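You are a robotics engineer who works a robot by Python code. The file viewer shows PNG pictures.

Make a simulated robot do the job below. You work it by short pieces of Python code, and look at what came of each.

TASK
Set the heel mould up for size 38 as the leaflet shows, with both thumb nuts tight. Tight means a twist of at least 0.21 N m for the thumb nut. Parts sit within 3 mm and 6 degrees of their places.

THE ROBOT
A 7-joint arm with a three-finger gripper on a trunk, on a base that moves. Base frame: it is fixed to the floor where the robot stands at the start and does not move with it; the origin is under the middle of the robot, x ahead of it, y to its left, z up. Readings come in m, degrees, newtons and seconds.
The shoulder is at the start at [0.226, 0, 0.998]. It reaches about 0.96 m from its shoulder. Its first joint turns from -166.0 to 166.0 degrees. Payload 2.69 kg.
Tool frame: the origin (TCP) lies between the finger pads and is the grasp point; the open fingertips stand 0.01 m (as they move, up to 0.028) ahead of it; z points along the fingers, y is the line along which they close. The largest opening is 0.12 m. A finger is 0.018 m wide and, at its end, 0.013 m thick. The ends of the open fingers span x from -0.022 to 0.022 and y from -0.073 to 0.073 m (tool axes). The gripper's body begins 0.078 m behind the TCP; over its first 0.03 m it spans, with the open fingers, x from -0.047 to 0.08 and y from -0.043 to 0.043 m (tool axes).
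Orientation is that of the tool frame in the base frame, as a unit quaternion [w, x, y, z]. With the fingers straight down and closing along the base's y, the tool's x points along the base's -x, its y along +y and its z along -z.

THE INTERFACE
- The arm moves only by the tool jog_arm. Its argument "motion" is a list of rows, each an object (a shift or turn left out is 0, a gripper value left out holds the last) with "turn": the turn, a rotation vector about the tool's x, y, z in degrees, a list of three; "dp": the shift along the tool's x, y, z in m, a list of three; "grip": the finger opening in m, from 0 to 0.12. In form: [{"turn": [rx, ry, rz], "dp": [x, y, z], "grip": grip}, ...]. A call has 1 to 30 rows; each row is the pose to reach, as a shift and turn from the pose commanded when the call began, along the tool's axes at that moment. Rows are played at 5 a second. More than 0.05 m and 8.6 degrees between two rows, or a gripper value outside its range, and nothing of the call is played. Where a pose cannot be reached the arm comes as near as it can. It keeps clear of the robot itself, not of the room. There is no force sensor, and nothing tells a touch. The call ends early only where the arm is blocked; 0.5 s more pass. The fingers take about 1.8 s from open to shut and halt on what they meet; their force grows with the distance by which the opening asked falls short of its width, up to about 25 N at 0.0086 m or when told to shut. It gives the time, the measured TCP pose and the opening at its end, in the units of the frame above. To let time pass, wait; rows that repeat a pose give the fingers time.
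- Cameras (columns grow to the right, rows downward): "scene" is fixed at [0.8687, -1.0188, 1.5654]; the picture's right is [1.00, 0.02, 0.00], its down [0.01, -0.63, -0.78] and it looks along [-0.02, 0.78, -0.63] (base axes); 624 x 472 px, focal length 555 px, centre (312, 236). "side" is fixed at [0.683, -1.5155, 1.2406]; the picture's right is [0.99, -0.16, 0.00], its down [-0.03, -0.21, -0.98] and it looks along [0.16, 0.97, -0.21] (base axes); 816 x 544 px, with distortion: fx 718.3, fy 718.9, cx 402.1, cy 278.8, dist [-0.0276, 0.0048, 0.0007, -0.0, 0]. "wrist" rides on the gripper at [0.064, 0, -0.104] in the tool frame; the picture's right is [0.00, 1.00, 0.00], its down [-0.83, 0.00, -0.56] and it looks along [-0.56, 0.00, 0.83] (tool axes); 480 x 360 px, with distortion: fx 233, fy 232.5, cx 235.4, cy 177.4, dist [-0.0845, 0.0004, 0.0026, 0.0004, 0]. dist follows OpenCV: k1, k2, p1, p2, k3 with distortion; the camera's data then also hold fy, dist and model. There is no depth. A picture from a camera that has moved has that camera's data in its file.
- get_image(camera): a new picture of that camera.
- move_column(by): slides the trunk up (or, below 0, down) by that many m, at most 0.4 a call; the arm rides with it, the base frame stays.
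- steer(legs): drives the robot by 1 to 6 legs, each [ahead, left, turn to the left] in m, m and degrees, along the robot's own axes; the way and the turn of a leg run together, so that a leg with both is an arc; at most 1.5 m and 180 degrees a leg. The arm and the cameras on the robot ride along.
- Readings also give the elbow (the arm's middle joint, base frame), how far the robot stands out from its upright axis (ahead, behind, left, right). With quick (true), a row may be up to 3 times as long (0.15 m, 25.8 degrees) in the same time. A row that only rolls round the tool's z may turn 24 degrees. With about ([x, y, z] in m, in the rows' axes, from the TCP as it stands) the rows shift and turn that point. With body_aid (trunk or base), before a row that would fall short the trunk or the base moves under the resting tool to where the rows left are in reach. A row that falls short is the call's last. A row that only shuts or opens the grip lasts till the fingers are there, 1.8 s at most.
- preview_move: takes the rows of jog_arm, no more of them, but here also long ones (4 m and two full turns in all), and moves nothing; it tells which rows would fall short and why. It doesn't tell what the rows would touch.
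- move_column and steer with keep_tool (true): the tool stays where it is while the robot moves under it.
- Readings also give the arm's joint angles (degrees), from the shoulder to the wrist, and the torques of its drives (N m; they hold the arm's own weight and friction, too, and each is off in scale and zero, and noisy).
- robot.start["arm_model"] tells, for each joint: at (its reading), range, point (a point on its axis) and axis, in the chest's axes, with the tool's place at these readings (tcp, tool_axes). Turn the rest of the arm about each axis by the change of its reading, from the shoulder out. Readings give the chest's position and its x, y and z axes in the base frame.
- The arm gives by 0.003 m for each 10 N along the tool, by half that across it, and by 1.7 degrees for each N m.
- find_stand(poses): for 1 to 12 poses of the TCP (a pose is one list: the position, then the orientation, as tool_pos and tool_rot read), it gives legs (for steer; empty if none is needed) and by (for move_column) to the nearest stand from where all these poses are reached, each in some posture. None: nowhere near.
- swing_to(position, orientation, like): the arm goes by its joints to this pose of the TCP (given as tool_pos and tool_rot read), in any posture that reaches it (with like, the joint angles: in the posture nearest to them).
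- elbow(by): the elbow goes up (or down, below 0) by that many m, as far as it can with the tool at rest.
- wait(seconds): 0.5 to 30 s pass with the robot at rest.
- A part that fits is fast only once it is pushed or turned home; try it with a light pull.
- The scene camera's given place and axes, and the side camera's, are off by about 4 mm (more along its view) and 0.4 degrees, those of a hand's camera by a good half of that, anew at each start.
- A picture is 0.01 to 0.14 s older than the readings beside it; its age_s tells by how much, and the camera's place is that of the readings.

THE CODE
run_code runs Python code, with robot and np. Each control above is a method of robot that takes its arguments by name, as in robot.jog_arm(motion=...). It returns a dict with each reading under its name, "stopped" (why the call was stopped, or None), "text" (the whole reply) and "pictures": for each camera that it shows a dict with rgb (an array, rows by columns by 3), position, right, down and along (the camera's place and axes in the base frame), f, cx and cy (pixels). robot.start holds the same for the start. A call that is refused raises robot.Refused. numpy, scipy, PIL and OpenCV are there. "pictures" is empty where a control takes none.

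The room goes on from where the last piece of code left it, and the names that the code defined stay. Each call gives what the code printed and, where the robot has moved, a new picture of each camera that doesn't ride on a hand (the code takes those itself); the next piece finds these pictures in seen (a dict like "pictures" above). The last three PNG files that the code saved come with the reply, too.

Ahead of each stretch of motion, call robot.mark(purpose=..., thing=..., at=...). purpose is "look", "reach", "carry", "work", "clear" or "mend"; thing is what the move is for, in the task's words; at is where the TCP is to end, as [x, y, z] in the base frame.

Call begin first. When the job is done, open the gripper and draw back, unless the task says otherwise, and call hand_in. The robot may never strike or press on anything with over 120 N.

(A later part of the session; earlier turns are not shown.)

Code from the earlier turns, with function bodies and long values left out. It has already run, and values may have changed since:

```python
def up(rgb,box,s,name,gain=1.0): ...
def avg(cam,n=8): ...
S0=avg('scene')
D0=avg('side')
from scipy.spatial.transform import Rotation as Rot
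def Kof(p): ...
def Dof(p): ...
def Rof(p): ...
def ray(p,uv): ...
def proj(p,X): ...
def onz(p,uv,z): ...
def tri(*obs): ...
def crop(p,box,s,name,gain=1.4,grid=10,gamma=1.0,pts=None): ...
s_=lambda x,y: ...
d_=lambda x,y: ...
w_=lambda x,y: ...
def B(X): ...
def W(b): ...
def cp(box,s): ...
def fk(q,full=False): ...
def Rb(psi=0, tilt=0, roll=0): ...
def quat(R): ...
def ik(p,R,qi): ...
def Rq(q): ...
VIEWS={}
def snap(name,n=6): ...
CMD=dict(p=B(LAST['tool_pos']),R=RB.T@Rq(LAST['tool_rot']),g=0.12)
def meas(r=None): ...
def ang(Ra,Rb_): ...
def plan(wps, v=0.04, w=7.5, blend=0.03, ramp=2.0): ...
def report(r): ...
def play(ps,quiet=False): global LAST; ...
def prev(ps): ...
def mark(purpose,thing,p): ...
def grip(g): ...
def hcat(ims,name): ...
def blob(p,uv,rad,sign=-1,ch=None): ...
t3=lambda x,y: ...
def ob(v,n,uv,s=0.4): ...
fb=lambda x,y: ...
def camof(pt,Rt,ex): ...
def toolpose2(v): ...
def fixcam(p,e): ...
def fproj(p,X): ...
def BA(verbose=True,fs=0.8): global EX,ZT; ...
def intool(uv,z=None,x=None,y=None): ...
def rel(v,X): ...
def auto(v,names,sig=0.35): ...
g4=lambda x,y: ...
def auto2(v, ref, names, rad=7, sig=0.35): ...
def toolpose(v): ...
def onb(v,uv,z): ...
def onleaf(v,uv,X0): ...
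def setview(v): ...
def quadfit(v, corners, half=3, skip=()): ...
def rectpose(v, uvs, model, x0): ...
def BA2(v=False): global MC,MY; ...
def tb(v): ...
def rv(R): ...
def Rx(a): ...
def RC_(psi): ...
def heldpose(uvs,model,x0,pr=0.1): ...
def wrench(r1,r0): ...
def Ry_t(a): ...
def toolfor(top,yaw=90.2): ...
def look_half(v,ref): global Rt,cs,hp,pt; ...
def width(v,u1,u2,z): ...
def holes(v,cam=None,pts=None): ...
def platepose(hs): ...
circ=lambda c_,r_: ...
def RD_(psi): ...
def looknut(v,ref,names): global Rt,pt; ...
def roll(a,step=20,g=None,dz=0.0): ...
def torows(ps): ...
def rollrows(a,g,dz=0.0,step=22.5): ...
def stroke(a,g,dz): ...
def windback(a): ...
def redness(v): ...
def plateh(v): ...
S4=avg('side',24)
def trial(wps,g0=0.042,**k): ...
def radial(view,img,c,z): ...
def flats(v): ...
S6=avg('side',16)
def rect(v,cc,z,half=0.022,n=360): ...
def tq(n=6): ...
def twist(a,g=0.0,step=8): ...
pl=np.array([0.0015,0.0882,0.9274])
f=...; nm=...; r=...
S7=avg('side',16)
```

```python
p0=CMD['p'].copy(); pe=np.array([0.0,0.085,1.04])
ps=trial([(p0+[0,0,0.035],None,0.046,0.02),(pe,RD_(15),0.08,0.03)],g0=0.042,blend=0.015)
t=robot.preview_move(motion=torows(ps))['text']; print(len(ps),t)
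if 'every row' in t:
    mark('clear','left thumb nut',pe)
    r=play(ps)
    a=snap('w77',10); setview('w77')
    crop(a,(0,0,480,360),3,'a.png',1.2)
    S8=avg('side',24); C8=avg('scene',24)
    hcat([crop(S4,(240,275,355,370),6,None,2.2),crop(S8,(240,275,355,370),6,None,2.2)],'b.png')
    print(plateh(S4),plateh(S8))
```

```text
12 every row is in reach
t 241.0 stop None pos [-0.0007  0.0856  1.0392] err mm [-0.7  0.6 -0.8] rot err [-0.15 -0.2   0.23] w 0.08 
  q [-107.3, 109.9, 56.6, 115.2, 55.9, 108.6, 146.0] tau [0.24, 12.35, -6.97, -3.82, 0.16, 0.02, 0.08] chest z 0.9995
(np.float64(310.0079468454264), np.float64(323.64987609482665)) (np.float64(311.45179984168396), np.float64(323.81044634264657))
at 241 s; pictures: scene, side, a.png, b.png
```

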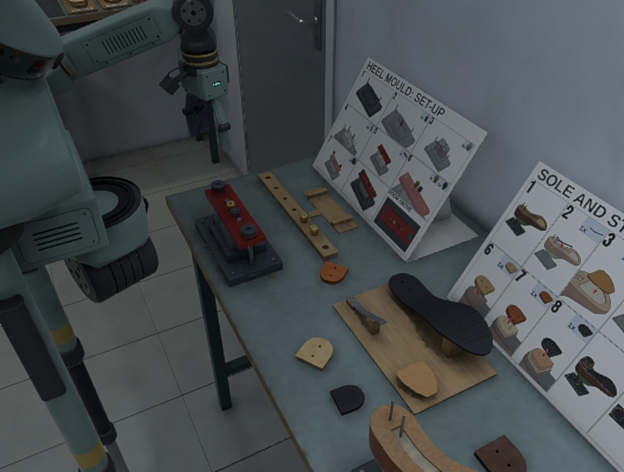

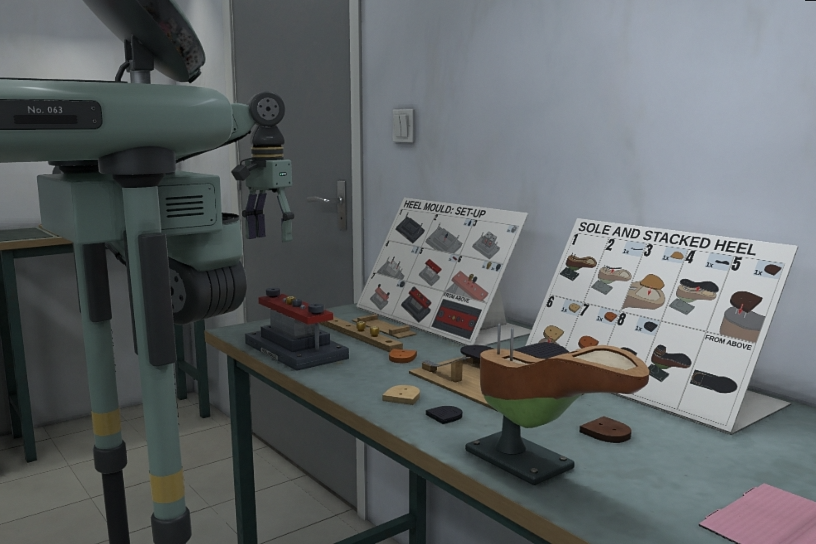

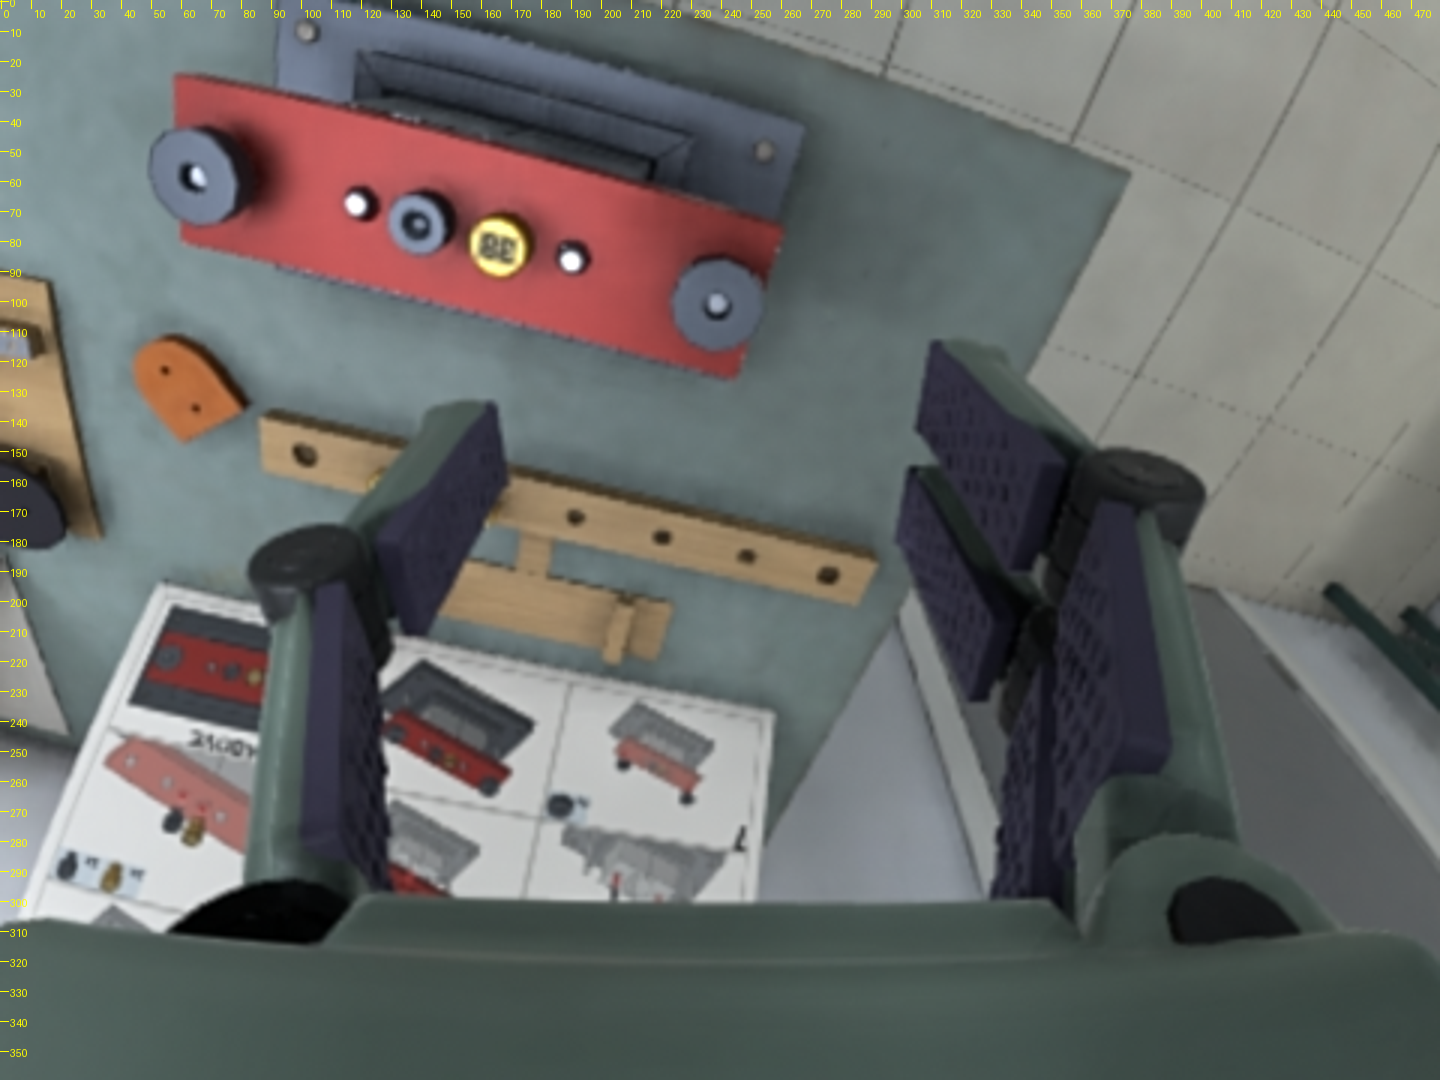

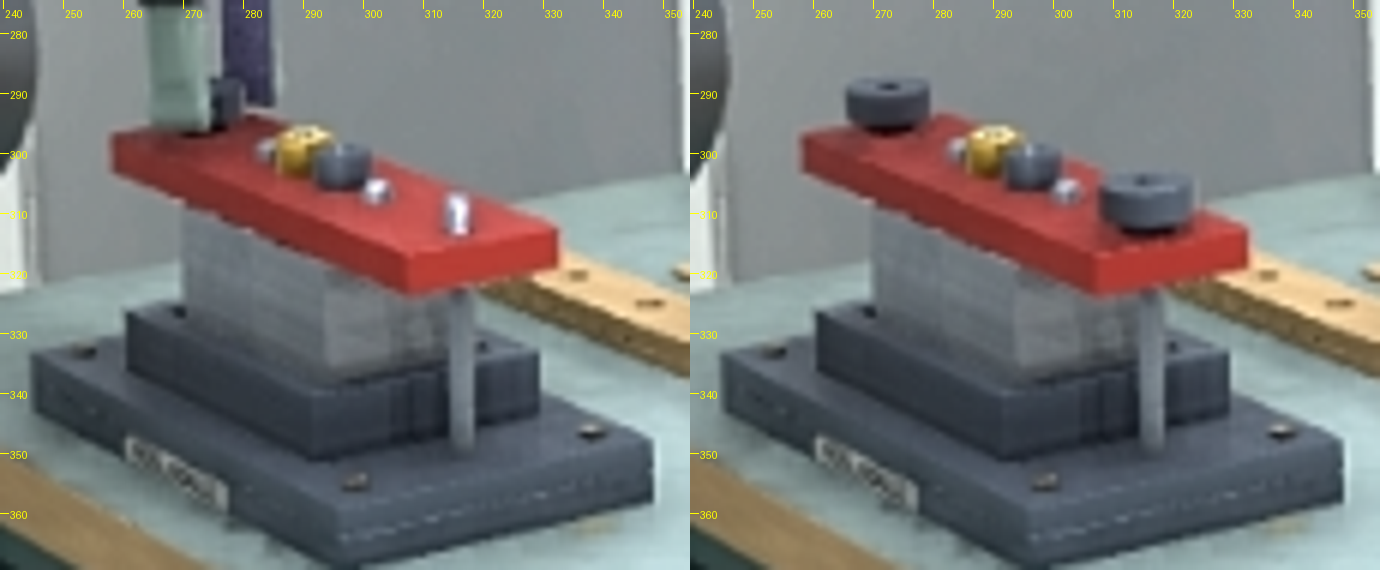

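```python
for n,uv,z in (('nutR',(63.5,58.3),0.911),('dowelR',(118.5,67.8),0.901),('dark',(139,74.5),0.908),('38',(165.6,81.8),0.908),('dowelL',(189.8,86.7),0.901),('nutL',(238.6,101.3),0.911)):
    print(n,onb('w77',uv,z))
for n,uv in (('c1',(58,24.3)),('c2',(60,79.5)),('c3',(245.5,125.3)),('c4',(260,75.5))): print(n,onb('w77',uv,0.895))
hcat([crop(S0,(150,40,624,472),2,None,1.6,grid=0),crop(C8,(150,40,624,472),2,None,1.6,grid=0)],'a.png')
hcat([crop(D0,(200,180,816,544),1,None,1.6,grid=0),crop(S8,(200,180,816,544),1,None,1.6,grid=0)],'b.png')
```

```text
nutR [ 0.0015 -0.0843  0.911 ]
dowelR [ 0.0014 -0.0342  0.901 ]
dark [ 0.0012 -0.0111  0.908 ]
38 [0.0017 0.0149 0.908 ]
dowelL [0.0022 0.0376 0.901 ]
nutL [0.0008 0.0877 0.911 ]
c1 [-0.0259 -0.0998  0.895 ]
c2 [ 0.0289 -0.1005  0.895 ]
c3 [0.0287 0.1038 0.895 ]
c4 [-0.0258  0.1023  0.895 ]
at 241 s; pictures: a.png, b.png
```

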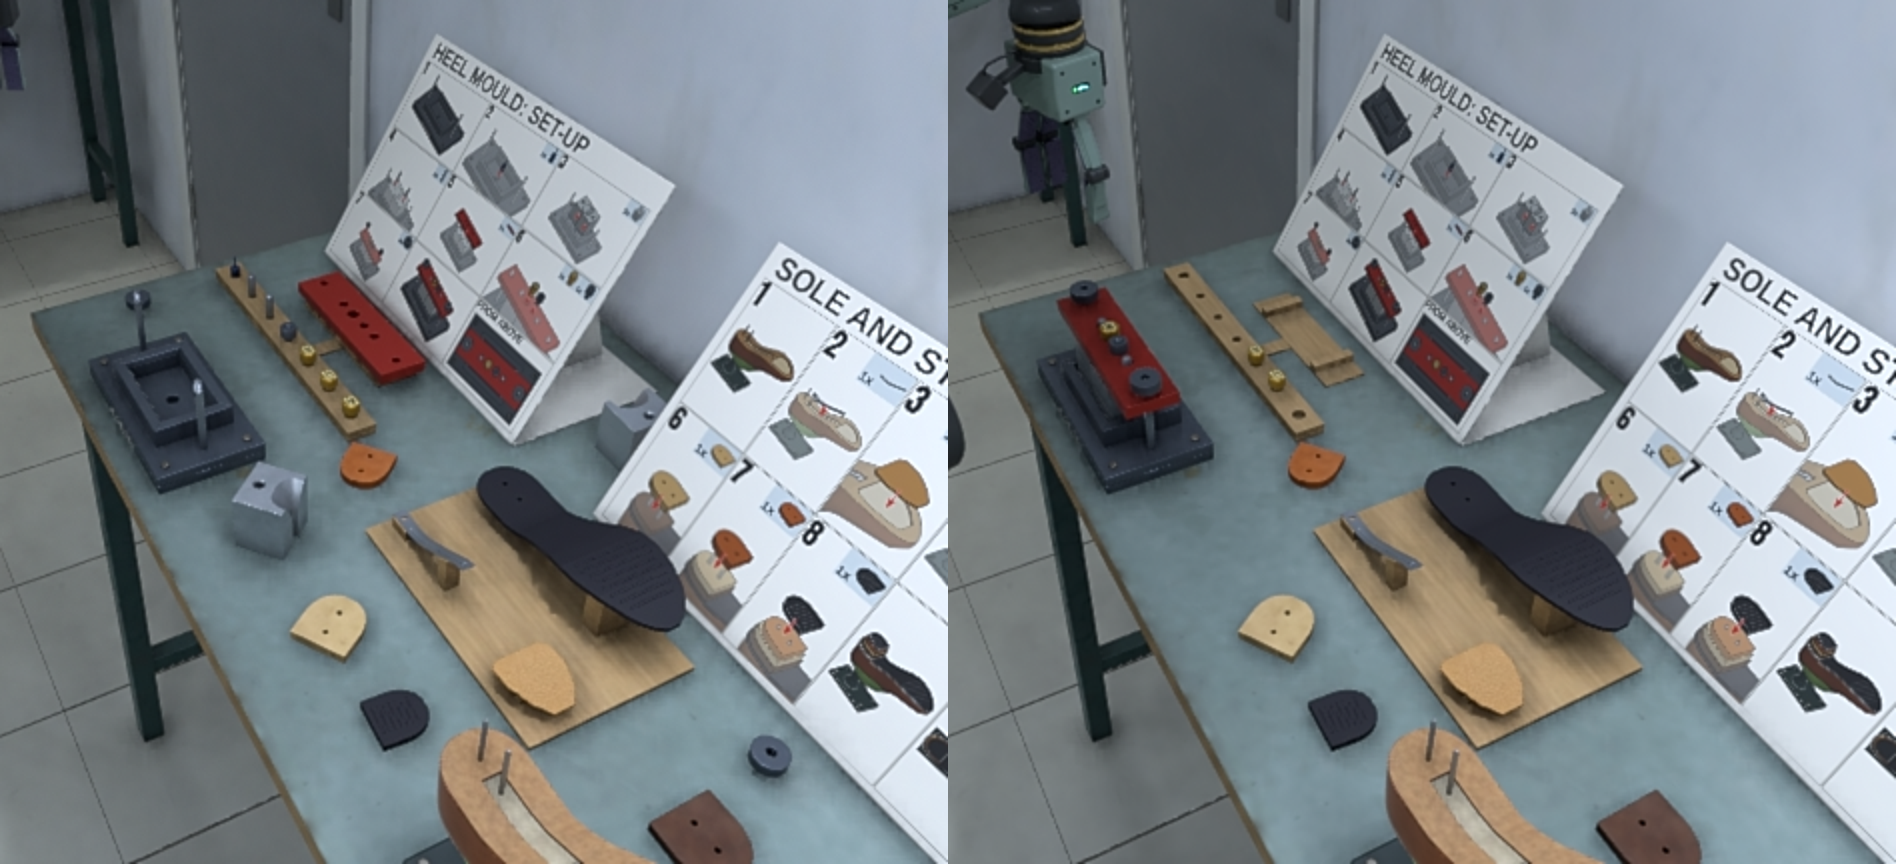

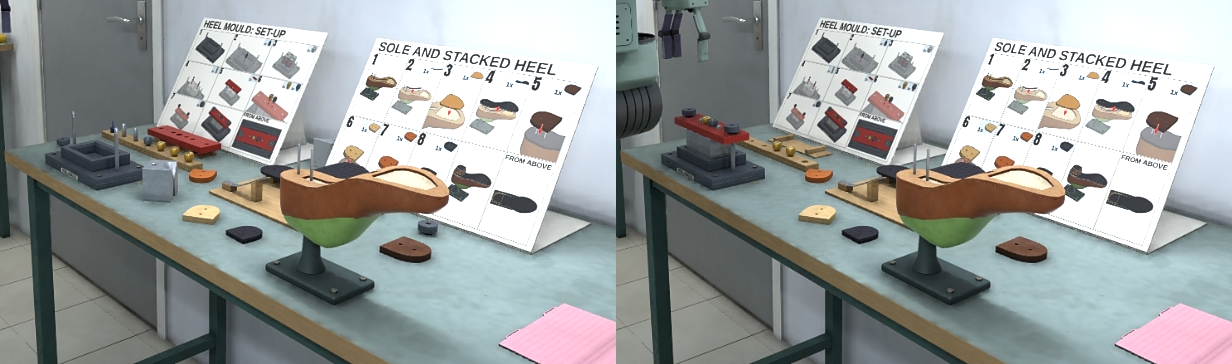

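Request:
hand_in()

```text
Handed in.
```

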